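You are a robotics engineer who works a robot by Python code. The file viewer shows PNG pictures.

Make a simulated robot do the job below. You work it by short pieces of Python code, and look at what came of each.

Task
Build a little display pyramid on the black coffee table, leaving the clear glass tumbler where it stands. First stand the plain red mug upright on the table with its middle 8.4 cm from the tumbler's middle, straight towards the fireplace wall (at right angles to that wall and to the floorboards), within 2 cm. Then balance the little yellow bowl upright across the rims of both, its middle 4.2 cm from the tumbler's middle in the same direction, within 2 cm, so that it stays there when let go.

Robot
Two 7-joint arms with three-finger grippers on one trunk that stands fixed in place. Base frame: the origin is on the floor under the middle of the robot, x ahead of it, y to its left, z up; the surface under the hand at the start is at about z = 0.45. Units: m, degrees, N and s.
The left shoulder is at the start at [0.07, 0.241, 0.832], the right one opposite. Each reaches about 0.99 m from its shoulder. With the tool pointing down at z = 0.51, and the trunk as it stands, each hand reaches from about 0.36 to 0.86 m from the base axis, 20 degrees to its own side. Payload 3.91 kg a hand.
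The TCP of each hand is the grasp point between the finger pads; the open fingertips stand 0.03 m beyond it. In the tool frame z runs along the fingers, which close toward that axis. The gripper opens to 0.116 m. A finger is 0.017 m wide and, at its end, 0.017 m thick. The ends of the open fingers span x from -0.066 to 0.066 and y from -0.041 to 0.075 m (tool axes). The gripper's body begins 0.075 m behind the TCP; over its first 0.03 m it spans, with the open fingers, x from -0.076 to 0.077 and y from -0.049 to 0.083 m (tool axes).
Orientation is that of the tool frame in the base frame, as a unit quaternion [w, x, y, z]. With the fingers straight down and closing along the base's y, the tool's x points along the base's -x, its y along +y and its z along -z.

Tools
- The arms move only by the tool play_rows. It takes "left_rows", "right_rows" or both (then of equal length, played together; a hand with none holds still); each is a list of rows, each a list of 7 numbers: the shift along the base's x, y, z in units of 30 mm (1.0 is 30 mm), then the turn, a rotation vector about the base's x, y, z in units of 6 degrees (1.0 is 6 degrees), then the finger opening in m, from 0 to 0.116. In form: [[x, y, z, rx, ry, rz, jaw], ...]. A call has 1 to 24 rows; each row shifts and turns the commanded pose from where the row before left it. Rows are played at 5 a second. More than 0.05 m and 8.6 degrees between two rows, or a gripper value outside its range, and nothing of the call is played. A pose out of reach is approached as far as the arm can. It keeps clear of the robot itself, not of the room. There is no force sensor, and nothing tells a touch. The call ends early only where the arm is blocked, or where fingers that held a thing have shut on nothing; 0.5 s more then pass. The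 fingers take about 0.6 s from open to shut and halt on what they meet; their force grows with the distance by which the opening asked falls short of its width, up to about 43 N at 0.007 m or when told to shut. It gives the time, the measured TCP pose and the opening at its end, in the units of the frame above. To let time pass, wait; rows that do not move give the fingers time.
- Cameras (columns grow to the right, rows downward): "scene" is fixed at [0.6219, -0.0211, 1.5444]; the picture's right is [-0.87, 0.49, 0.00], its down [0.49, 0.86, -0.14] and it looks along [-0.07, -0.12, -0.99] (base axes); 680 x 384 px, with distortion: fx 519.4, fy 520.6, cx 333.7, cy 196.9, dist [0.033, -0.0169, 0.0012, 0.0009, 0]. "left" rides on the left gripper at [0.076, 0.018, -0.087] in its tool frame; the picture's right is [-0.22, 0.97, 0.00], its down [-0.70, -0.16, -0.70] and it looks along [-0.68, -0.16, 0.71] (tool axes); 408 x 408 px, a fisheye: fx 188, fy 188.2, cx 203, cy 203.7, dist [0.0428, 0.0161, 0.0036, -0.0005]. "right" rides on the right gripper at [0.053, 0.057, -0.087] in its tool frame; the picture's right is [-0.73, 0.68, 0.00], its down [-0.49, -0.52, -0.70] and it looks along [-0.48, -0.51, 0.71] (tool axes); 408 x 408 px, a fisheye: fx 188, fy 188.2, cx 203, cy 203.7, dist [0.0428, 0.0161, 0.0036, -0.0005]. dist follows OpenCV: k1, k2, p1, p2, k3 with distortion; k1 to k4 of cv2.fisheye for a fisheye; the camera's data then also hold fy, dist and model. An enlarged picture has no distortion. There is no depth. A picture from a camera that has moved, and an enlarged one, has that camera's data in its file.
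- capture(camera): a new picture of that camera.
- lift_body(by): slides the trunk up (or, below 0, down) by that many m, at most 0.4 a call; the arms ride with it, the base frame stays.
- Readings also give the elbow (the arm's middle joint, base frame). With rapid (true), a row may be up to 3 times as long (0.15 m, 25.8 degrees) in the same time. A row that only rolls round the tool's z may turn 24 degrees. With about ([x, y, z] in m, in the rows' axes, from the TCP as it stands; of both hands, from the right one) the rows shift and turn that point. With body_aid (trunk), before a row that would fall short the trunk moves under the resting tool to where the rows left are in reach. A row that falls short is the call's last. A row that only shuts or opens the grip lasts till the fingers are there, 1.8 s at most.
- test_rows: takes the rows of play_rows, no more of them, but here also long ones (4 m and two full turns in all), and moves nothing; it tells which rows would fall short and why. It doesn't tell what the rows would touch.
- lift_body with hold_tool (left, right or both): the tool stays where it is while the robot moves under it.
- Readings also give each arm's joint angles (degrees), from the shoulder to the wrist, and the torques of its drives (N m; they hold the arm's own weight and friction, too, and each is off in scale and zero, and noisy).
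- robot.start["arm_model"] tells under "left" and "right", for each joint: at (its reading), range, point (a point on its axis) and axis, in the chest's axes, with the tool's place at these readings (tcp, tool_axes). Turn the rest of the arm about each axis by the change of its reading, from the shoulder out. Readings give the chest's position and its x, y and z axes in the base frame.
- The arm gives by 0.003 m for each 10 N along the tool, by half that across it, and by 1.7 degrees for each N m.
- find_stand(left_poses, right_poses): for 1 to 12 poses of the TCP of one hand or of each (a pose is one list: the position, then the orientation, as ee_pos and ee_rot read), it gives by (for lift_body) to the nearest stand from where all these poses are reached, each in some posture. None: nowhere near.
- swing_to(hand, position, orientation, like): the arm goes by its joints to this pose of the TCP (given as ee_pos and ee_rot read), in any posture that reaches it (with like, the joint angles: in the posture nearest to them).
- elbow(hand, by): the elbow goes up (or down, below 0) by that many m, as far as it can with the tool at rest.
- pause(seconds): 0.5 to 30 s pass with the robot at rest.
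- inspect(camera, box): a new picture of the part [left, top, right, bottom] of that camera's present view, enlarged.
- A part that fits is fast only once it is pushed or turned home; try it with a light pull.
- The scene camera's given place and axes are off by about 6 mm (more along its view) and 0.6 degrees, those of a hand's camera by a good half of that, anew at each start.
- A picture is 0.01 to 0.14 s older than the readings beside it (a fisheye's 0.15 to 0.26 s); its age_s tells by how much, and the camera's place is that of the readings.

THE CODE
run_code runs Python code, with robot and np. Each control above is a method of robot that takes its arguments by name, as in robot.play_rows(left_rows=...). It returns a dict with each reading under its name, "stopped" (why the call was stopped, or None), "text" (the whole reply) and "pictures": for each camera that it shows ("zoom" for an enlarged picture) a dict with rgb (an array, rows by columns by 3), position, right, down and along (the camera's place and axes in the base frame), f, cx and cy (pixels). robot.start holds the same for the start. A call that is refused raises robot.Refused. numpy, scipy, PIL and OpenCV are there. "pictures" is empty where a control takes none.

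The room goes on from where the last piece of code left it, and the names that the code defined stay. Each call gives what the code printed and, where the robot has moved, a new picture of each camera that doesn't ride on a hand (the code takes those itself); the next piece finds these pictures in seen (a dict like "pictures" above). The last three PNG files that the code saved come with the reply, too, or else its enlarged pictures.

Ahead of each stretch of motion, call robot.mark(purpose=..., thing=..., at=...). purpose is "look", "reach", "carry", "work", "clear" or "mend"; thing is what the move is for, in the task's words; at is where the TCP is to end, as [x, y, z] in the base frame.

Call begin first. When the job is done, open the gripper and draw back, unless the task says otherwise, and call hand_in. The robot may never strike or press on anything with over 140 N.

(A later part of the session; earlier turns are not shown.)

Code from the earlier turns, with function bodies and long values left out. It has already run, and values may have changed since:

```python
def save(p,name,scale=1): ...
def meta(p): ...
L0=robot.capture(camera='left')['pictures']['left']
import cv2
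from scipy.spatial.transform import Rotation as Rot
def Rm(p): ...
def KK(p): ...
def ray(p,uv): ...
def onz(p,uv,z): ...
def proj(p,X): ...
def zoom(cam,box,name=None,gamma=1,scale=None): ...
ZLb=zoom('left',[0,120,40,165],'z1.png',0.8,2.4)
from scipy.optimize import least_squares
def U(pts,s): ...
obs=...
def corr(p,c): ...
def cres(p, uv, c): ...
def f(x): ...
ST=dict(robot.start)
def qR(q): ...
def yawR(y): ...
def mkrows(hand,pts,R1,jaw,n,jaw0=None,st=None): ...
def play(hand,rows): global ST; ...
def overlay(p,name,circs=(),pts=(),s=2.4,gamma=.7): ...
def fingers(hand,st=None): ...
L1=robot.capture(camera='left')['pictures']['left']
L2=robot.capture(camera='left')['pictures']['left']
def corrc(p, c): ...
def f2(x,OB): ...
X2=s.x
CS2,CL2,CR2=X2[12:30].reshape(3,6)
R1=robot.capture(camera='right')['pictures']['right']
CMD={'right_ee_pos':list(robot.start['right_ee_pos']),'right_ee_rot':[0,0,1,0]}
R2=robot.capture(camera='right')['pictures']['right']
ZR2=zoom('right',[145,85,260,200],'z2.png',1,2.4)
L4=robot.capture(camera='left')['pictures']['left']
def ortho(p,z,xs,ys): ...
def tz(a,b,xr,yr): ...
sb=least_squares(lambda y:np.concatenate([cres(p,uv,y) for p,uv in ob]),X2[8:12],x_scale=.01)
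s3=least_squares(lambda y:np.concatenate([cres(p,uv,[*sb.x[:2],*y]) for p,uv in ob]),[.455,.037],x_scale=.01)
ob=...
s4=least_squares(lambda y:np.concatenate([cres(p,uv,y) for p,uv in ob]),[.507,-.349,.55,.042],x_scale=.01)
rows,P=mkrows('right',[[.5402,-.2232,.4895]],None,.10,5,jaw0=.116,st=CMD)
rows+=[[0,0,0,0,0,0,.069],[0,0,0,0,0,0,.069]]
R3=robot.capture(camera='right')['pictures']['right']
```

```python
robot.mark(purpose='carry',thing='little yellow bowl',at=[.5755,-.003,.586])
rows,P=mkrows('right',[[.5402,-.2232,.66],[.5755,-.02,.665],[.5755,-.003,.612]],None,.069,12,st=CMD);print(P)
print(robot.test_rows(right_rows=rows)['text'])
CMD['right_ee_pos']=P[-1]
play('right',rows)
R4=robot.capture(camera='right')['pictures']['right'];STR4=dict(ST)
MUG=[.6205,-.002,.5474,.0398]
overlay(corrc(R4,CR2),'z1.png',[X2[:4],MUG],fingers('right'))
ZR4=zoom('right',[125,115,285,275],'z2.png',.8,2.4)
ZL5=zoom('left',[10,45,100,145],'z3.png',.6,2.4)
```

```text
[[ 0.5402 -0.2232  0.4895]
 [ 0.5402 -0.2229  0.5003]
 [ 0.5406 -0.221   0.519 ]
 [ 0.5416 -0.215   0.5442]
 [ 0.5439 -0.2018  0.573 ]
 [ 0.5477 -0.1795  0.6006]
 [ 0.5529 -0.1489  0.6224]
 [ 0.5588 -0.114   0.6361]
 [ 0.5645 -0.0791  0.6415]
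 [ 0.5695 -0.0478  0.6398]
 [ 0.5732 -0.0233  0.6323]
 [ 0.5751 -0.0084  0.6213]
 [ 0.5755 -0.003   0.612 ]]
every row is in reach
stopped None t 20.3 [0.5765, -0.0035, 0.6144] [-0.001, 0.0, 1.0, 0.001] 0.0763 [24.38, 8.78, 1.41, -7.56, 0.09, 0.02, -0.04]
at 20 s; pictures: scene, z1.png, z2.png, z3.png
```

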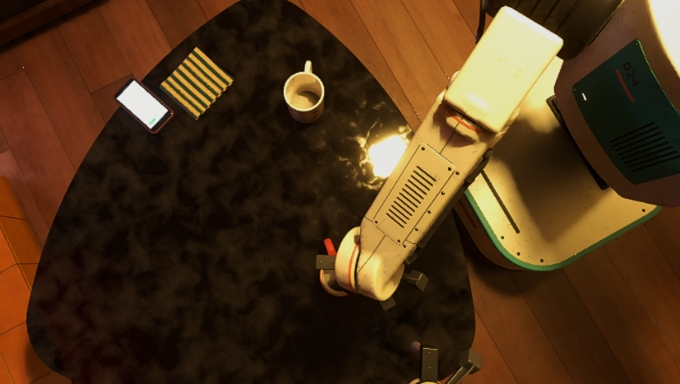

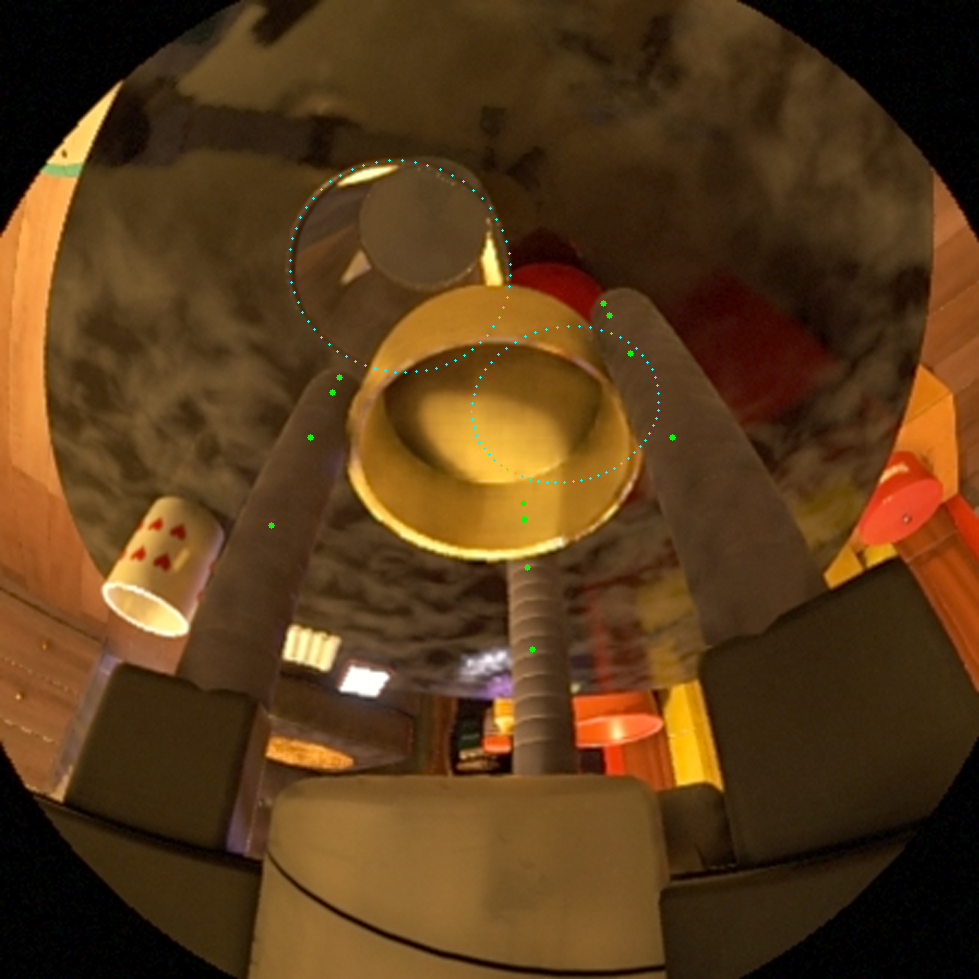

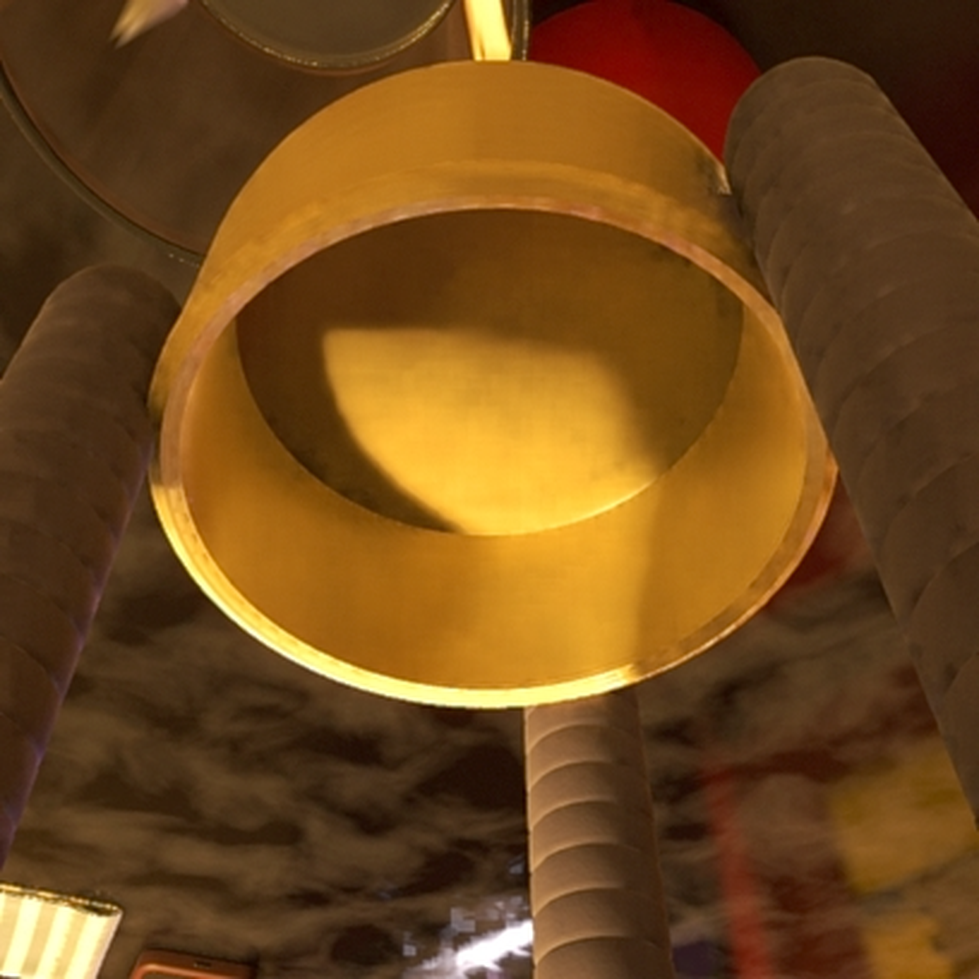

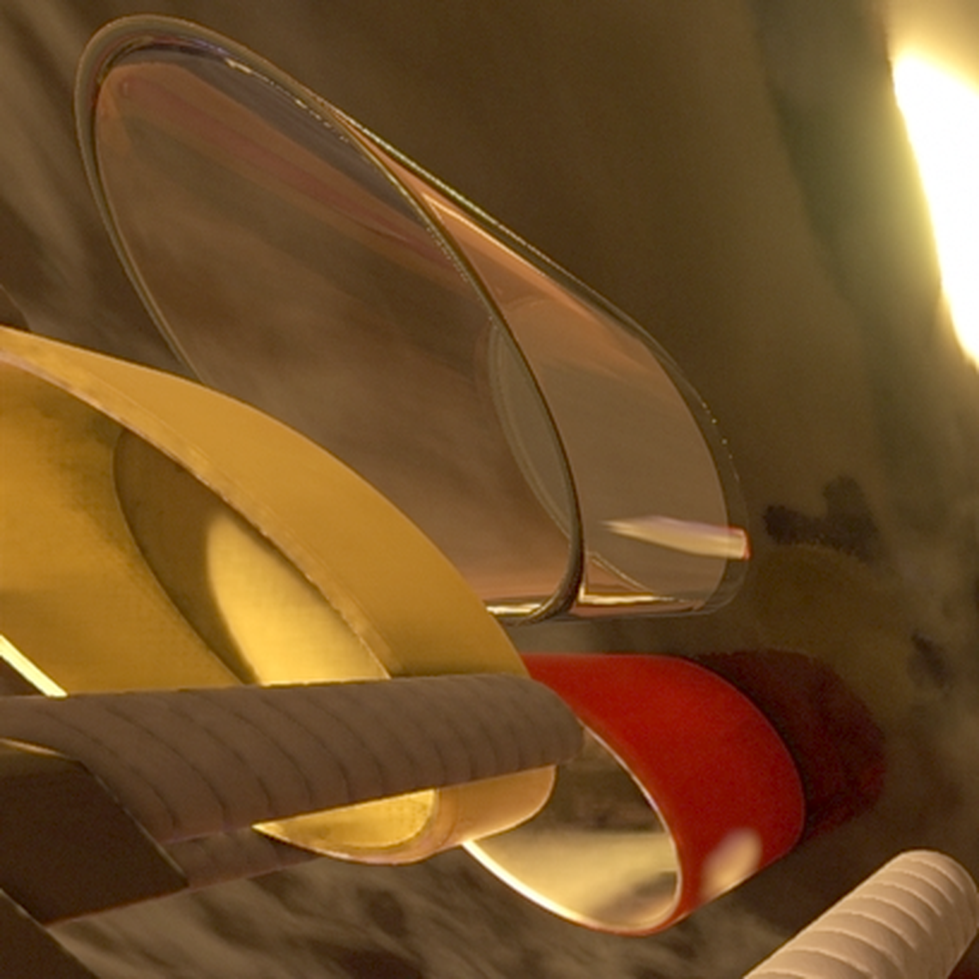

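```python
rows,P=mkrows('right',[[.5752,-.003,.583]],None,.069,5,st=CMD);CMD['right_ee_pos']=P[-1]
play('right',rows)
R5=robot.capture(camera='right')['pictures']['right'];STR5=dict(ST)
overlay(corrc(R5,CR2),'z1.png',[X2[:4],MUG],fingers('right'))
ZR5=zoom('right',[125,115,285,275],'z2.png',.8,2.4)
ZL6=zoom('left',[10,45,100,145],'z3.png',.6,2.4)
```

```text
stopped None t 21.6 [0.5758, -0.0024, 0.5871] [0.001, -0.001, 1.0, 0.003] 0.0763 [20.59, 7.19, 0.68, -6.06, 0.08, 0.23, -0.06]
at 22 s; pictures: scene, z1.png, z2.png, z3.png
```

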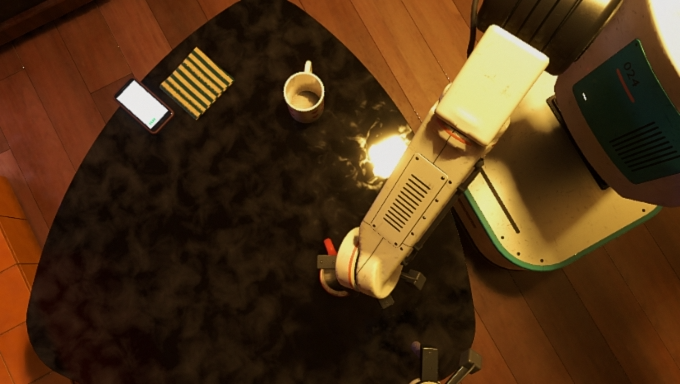

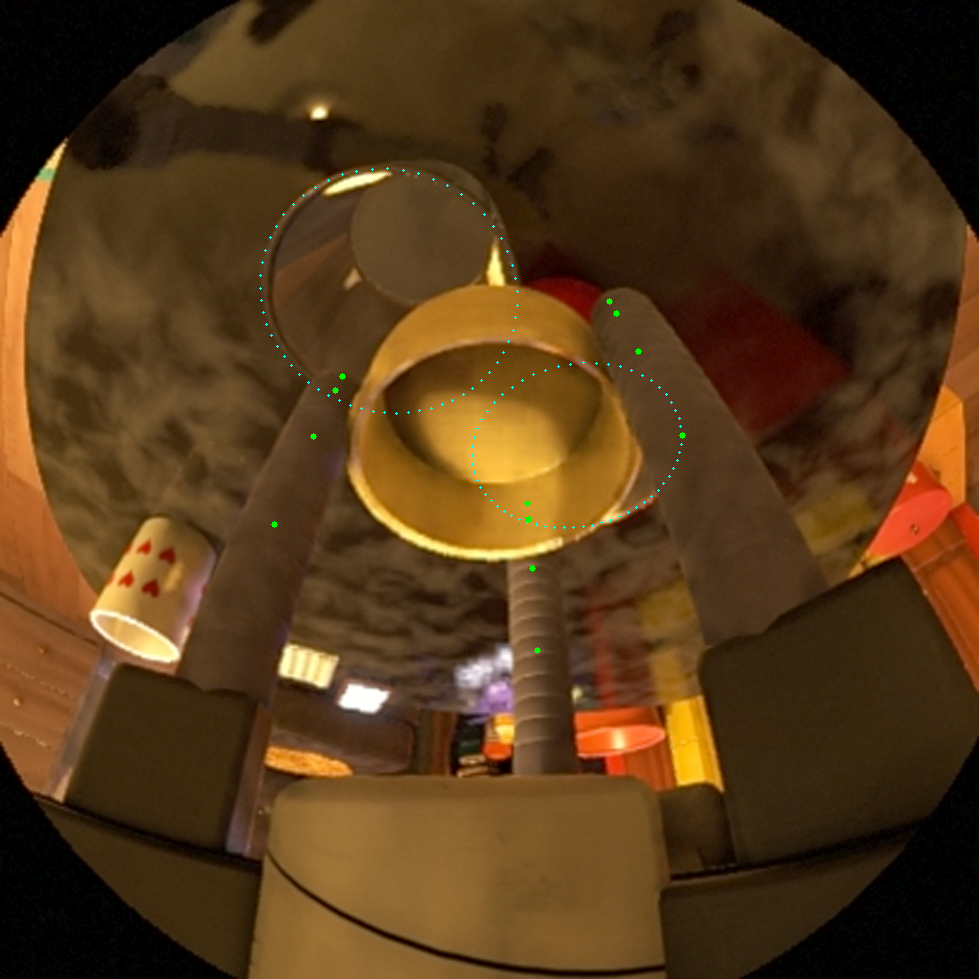

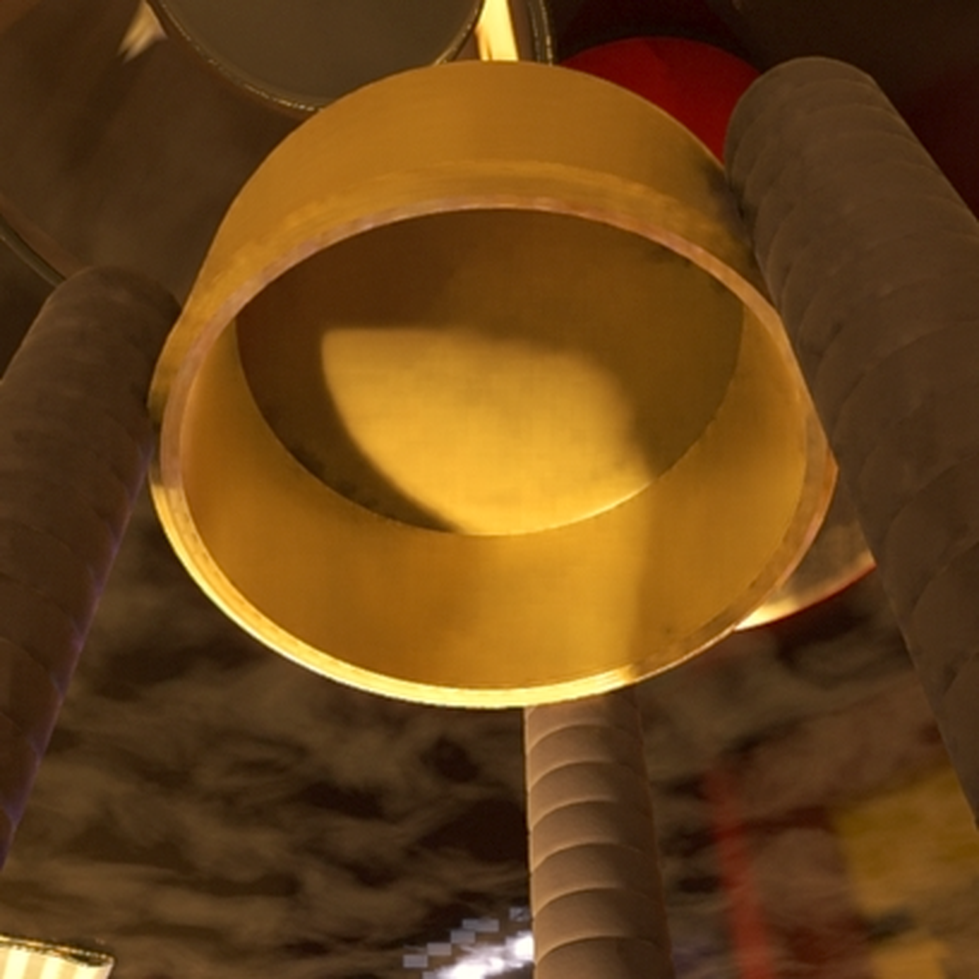

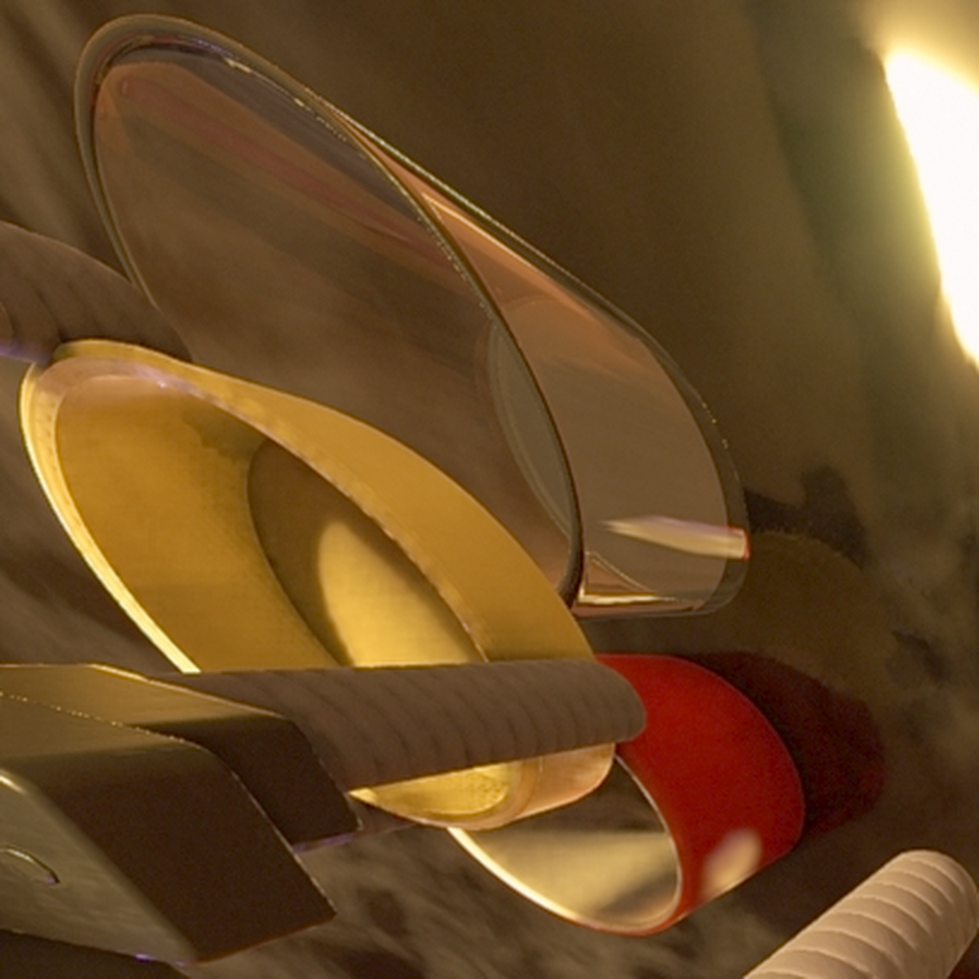

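```python
robot.mark(purpose='clear',thing='little yellow bowl',at=[.545,-.19,.73])
play('right',[[0,0,0,0,0,0,.082],[0,0,0,0,0,0,.108]])
R6=robot.capture(camera='right')['pictures']['right']
overlay(corrc(R6,CR2),'z1.png',[X2[:4],MUG],fingers('right'))
ZL7=zoom('left',[10,45,100,145],'z3.png',.6,2.4)
```

```text
stopped None t 22.7 [0.5752, -0.003, 0.583] [-0.002, -0.001, 1.0, 0.001] 0.1077 [24.77, 7.57, 1.68, -6.56, 0.21, -0.12, -0.05]
at 23 s; pictures: scene, z1.png, z3.png
```

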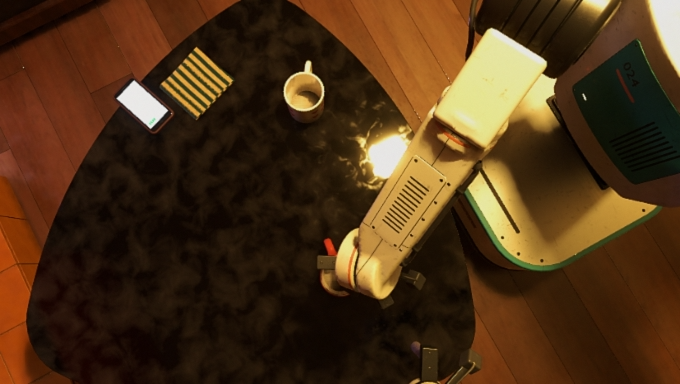

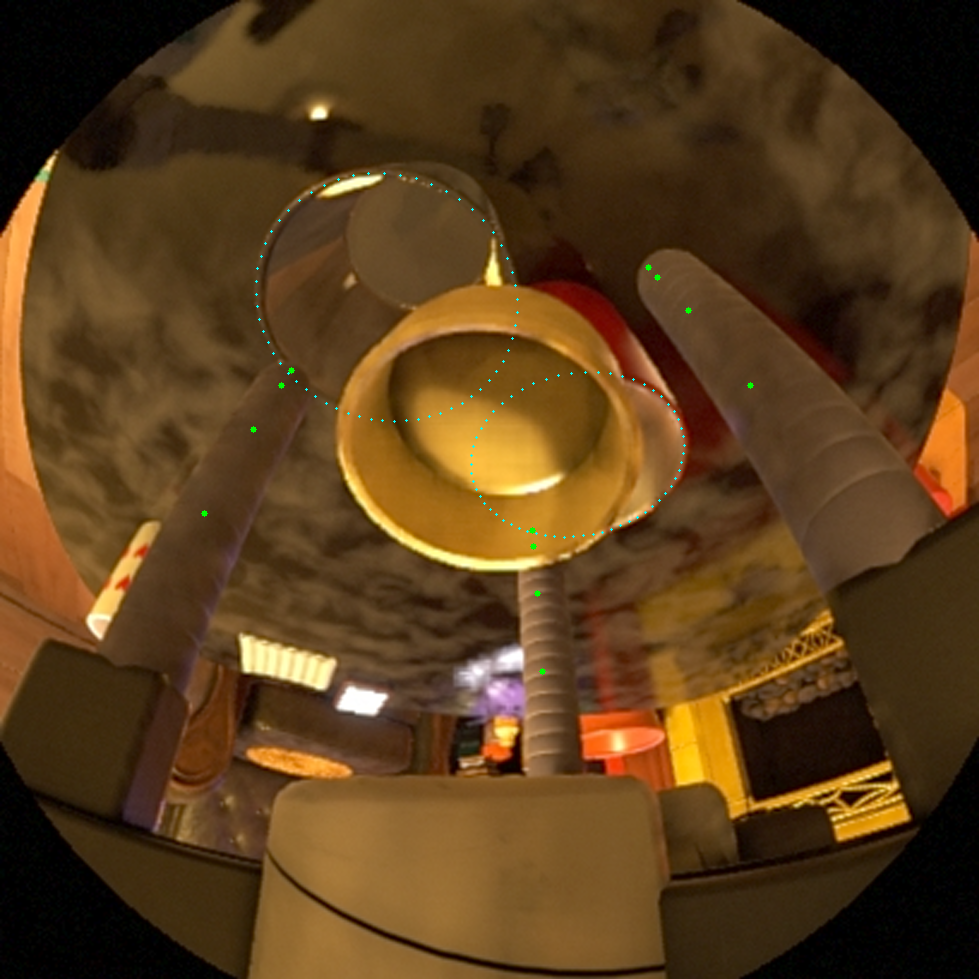

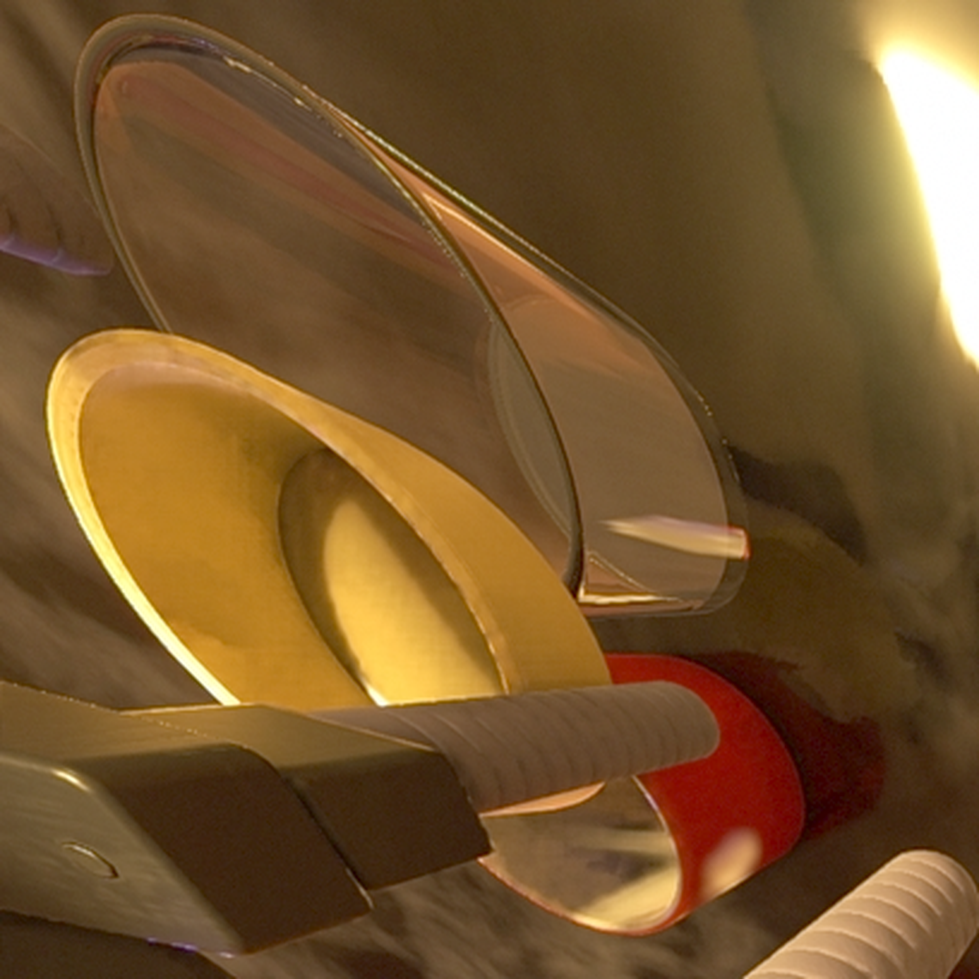

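```python
def cres3(p,uv,y,r=.0396):
    R=Rot.from_rotvec([y[3],y[4],0]).as_matrix()
    q=dict(p);q['position']=R.T@(p['position']-y[:3])
    for k in('right','down','along'): q[k]=R.T@p[k]
    return cres(q,uv,[0,0,0,r])
def fit3(ob):
    s=least_squares(lambda y:np.concatenate([cres3(p,uv,y) for p,uv in ob]),[.575,-.003,.585,0,0],x_scale=.01)
    print(s.x[:3],np.degrees(s.x[3:]),np.std(s.fun))
fit3([(corrc(R6,CR2),U([(337,440),(350,490),(395,537),(450,564),(510,571),(570,557),(618,522),(641,460)],2.4)),(corrc(ZL7,CL2),U([(47,400),(70,348),(130,329),(200,345),(60,480),(110,578),(170,655),(220,703)],2.4))])
fit3([(corrc(ZR5,CR2),U([(150,480),(185,575),(270,655),(380,697),(490,709),(620,690),(735,630),(815,540)],2.4)),(corrc(ZL6,CL2),U([(20,400),(35,365),(95,339),(140,348),(35,470),(80,555),(130,620),(178,670),(470,829),(510,818)],2.4))])
Z=zoom('right',[125,105,295,275],'z2.png',.8,2.4)
```

```text
[ 0.5744 -0.0026  0.5851] [ 1.3195 -7.0371] 0.0010684495990656976
[ 0.5743 -0.0009  0.5866] [-1.8248 -4.3678] 0.003417324688818278
at 23 s; pictures: z2.png
```

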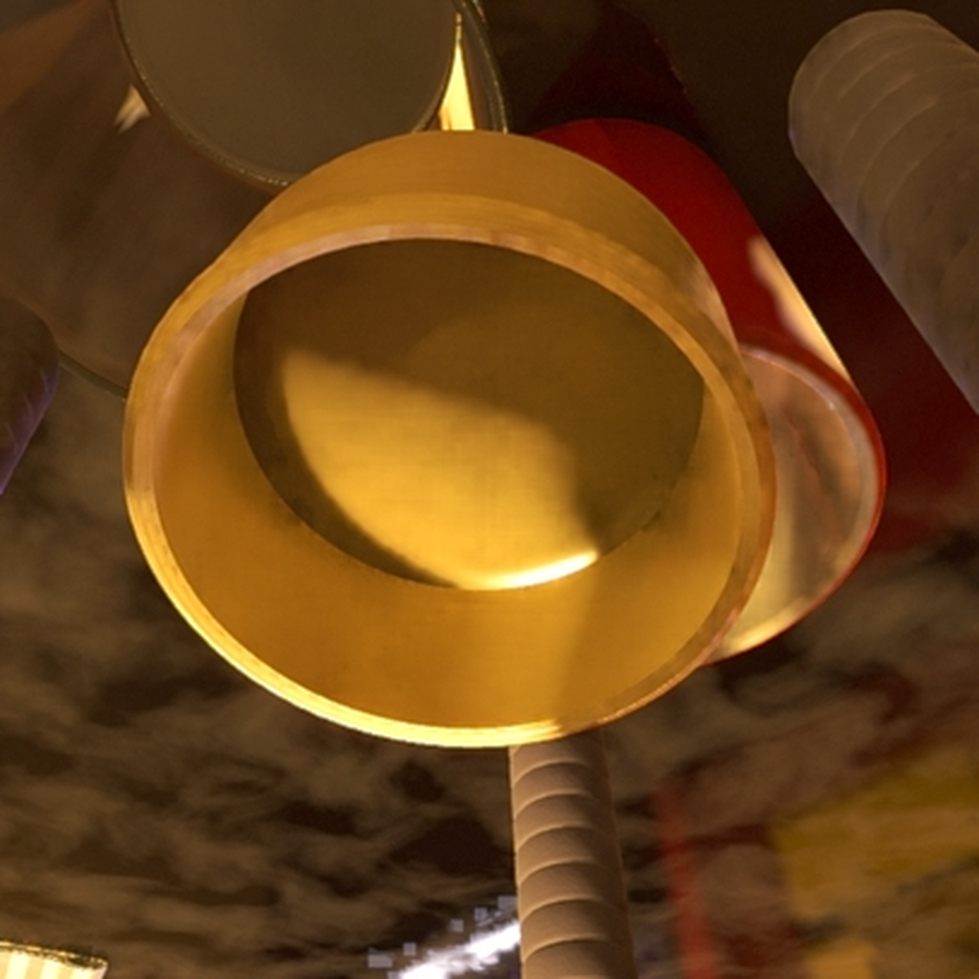

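```python
rows,P=mkrows('right',[[.5752,-.003,.68],[.5752,-.003,.73],[.5752,-.003,.73],[.545,-.19,.73]],None,.108,9,st=CMD);CMD['right_ee_pos']=P[-1]
play('right',rows)
Zf=zoom('scene',[315,220,410,305],'z1.png',.65,2)
ZL8=zoom('left',[10,45,100,145],'z2.png',.6,2.4)
```

```text
stopped None t 25.6 [0.5457, -0.1891, 0.7317] [-0.002, -0.001, 1.0, 0.001] 0.1077 [19.95, -0.26, 2.95, -7.81, 0.23, -0.05, -0.07]
at 26 s; pictures: scene, z1.png, z2.png
```

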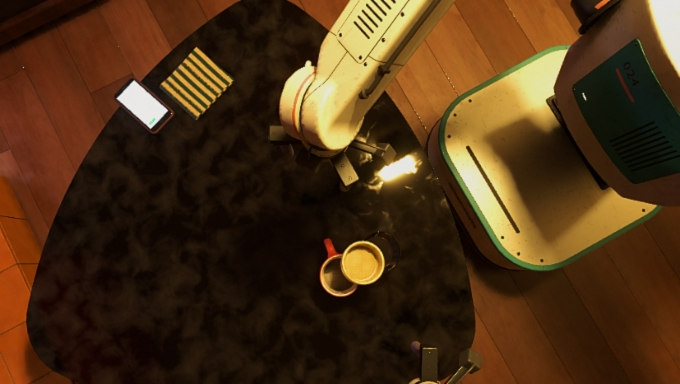

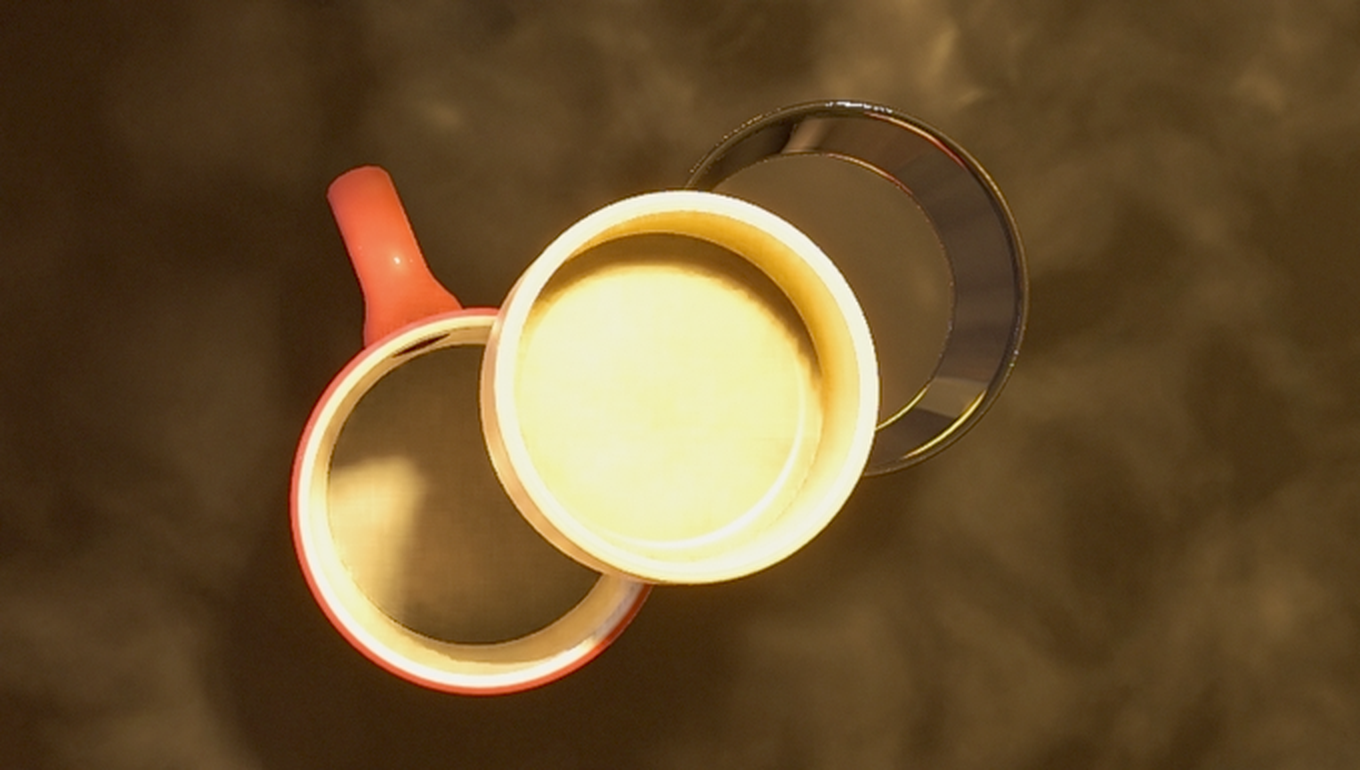

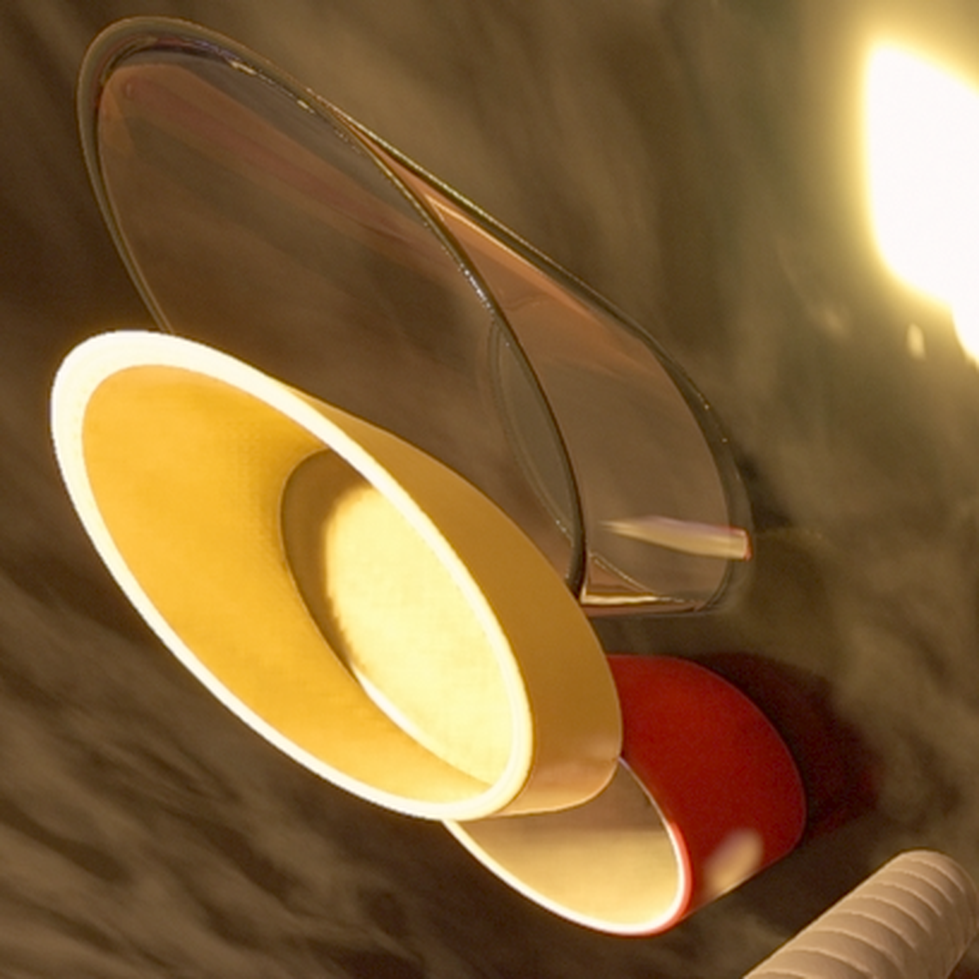

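```python
robot.pause(seconds=2)
Zf2=zoom('scene',[315,220,410,305],'z1.png',.65,2)
g=lambda p:p['rgb'][90:295,238:442].astype(np.float32).mean(2)
print('bowl drift px',cv2.phaseCorrelate(g(Zf),g(Zf2)))
q=corrc(Zf,CS2)
for nm,uv,z in [('tumbler',[(688,183),(745,124),(840,99),(940,130),(1005,200),(1029,290),(1000,392),(900,470)],.5448),('mug',[(290,505),(325,390),(420,317),(325,612),(400,675),(485,694),(580,665),(645,595)],.5474),('bowl',[(685,189),(879,385),(685,584),(823,248),(823,523),(548,248)],.585)]:
    print(nm,least_squares(lambda y:cres(q,U(uv,2),[y[0],y[1],z,y[2]]),[*onz(q,U(uv,2),z).mean(0)[:2],.04],x_scale=.01).x)
fit3([(corrc(ZL8,CL2),U([(50,400),(72,350),(135,330),(210,347),(62,480),(112,578),(200,685),(300,765),(400,812),(460,821),(515,798),(533,740),(505,635),(430,520),(330,420)],2.4)),(q,U([(685,189),(879,385),(685,584),(823,248),(823,523),(548,248)],2))])
```

```text
bowl drift px ((-0.00652649161142449, 0.0031964981535850256), 0.991052147333187)
tumbler [ 0.5328 -0.0037  0.0396]
mug [ 0.6211 -0.0021  0.0399]
bowl [ 0.5739 -0.0028  0.0393]
[ 0.5729 -0.0027  0.5827] [-0.3922 -8.6798] 0.0003723863801950773
at 28 s; pictures: scene, z1.png
```

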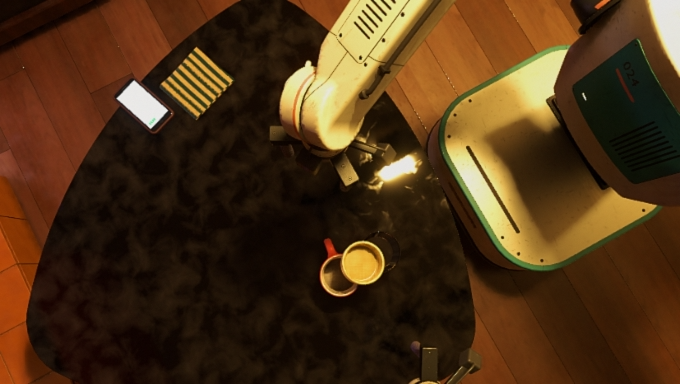

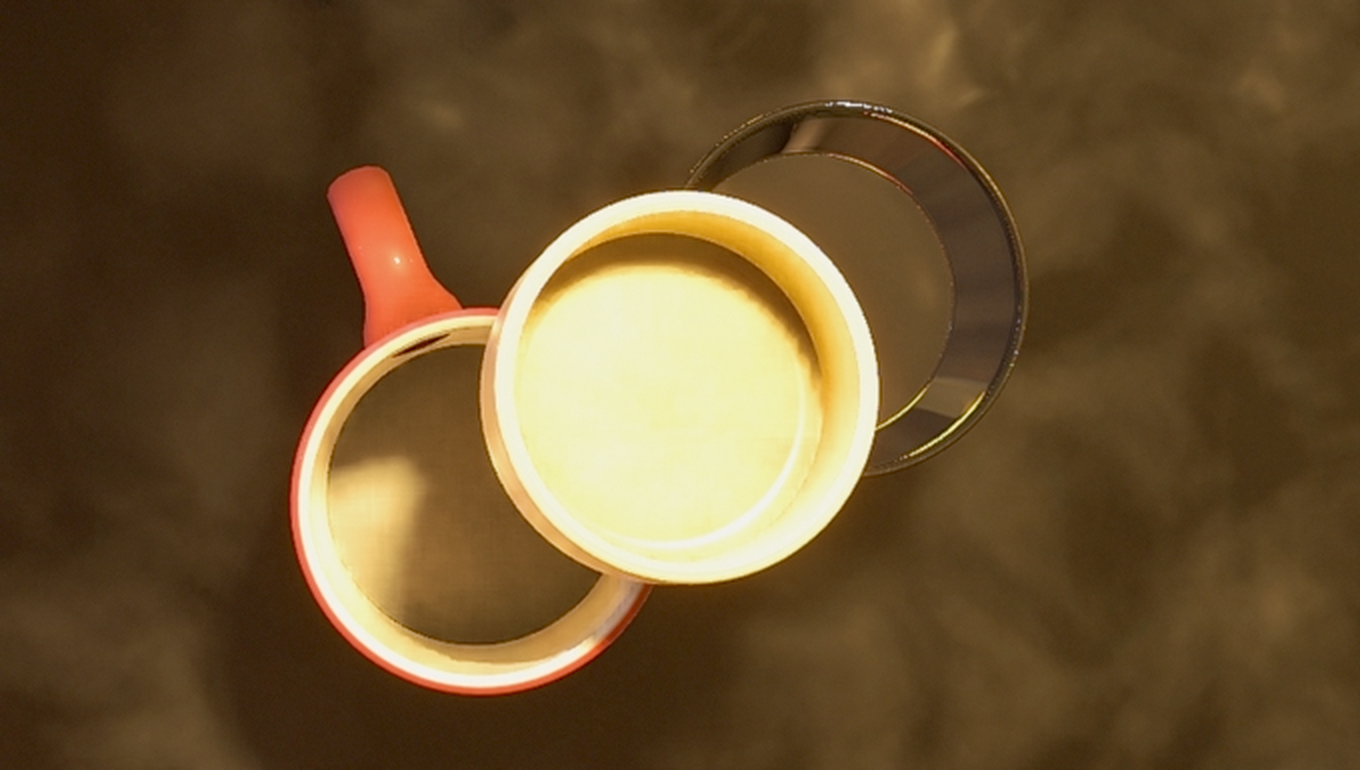

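Request:
hand_in()

```text
Handed in.
```

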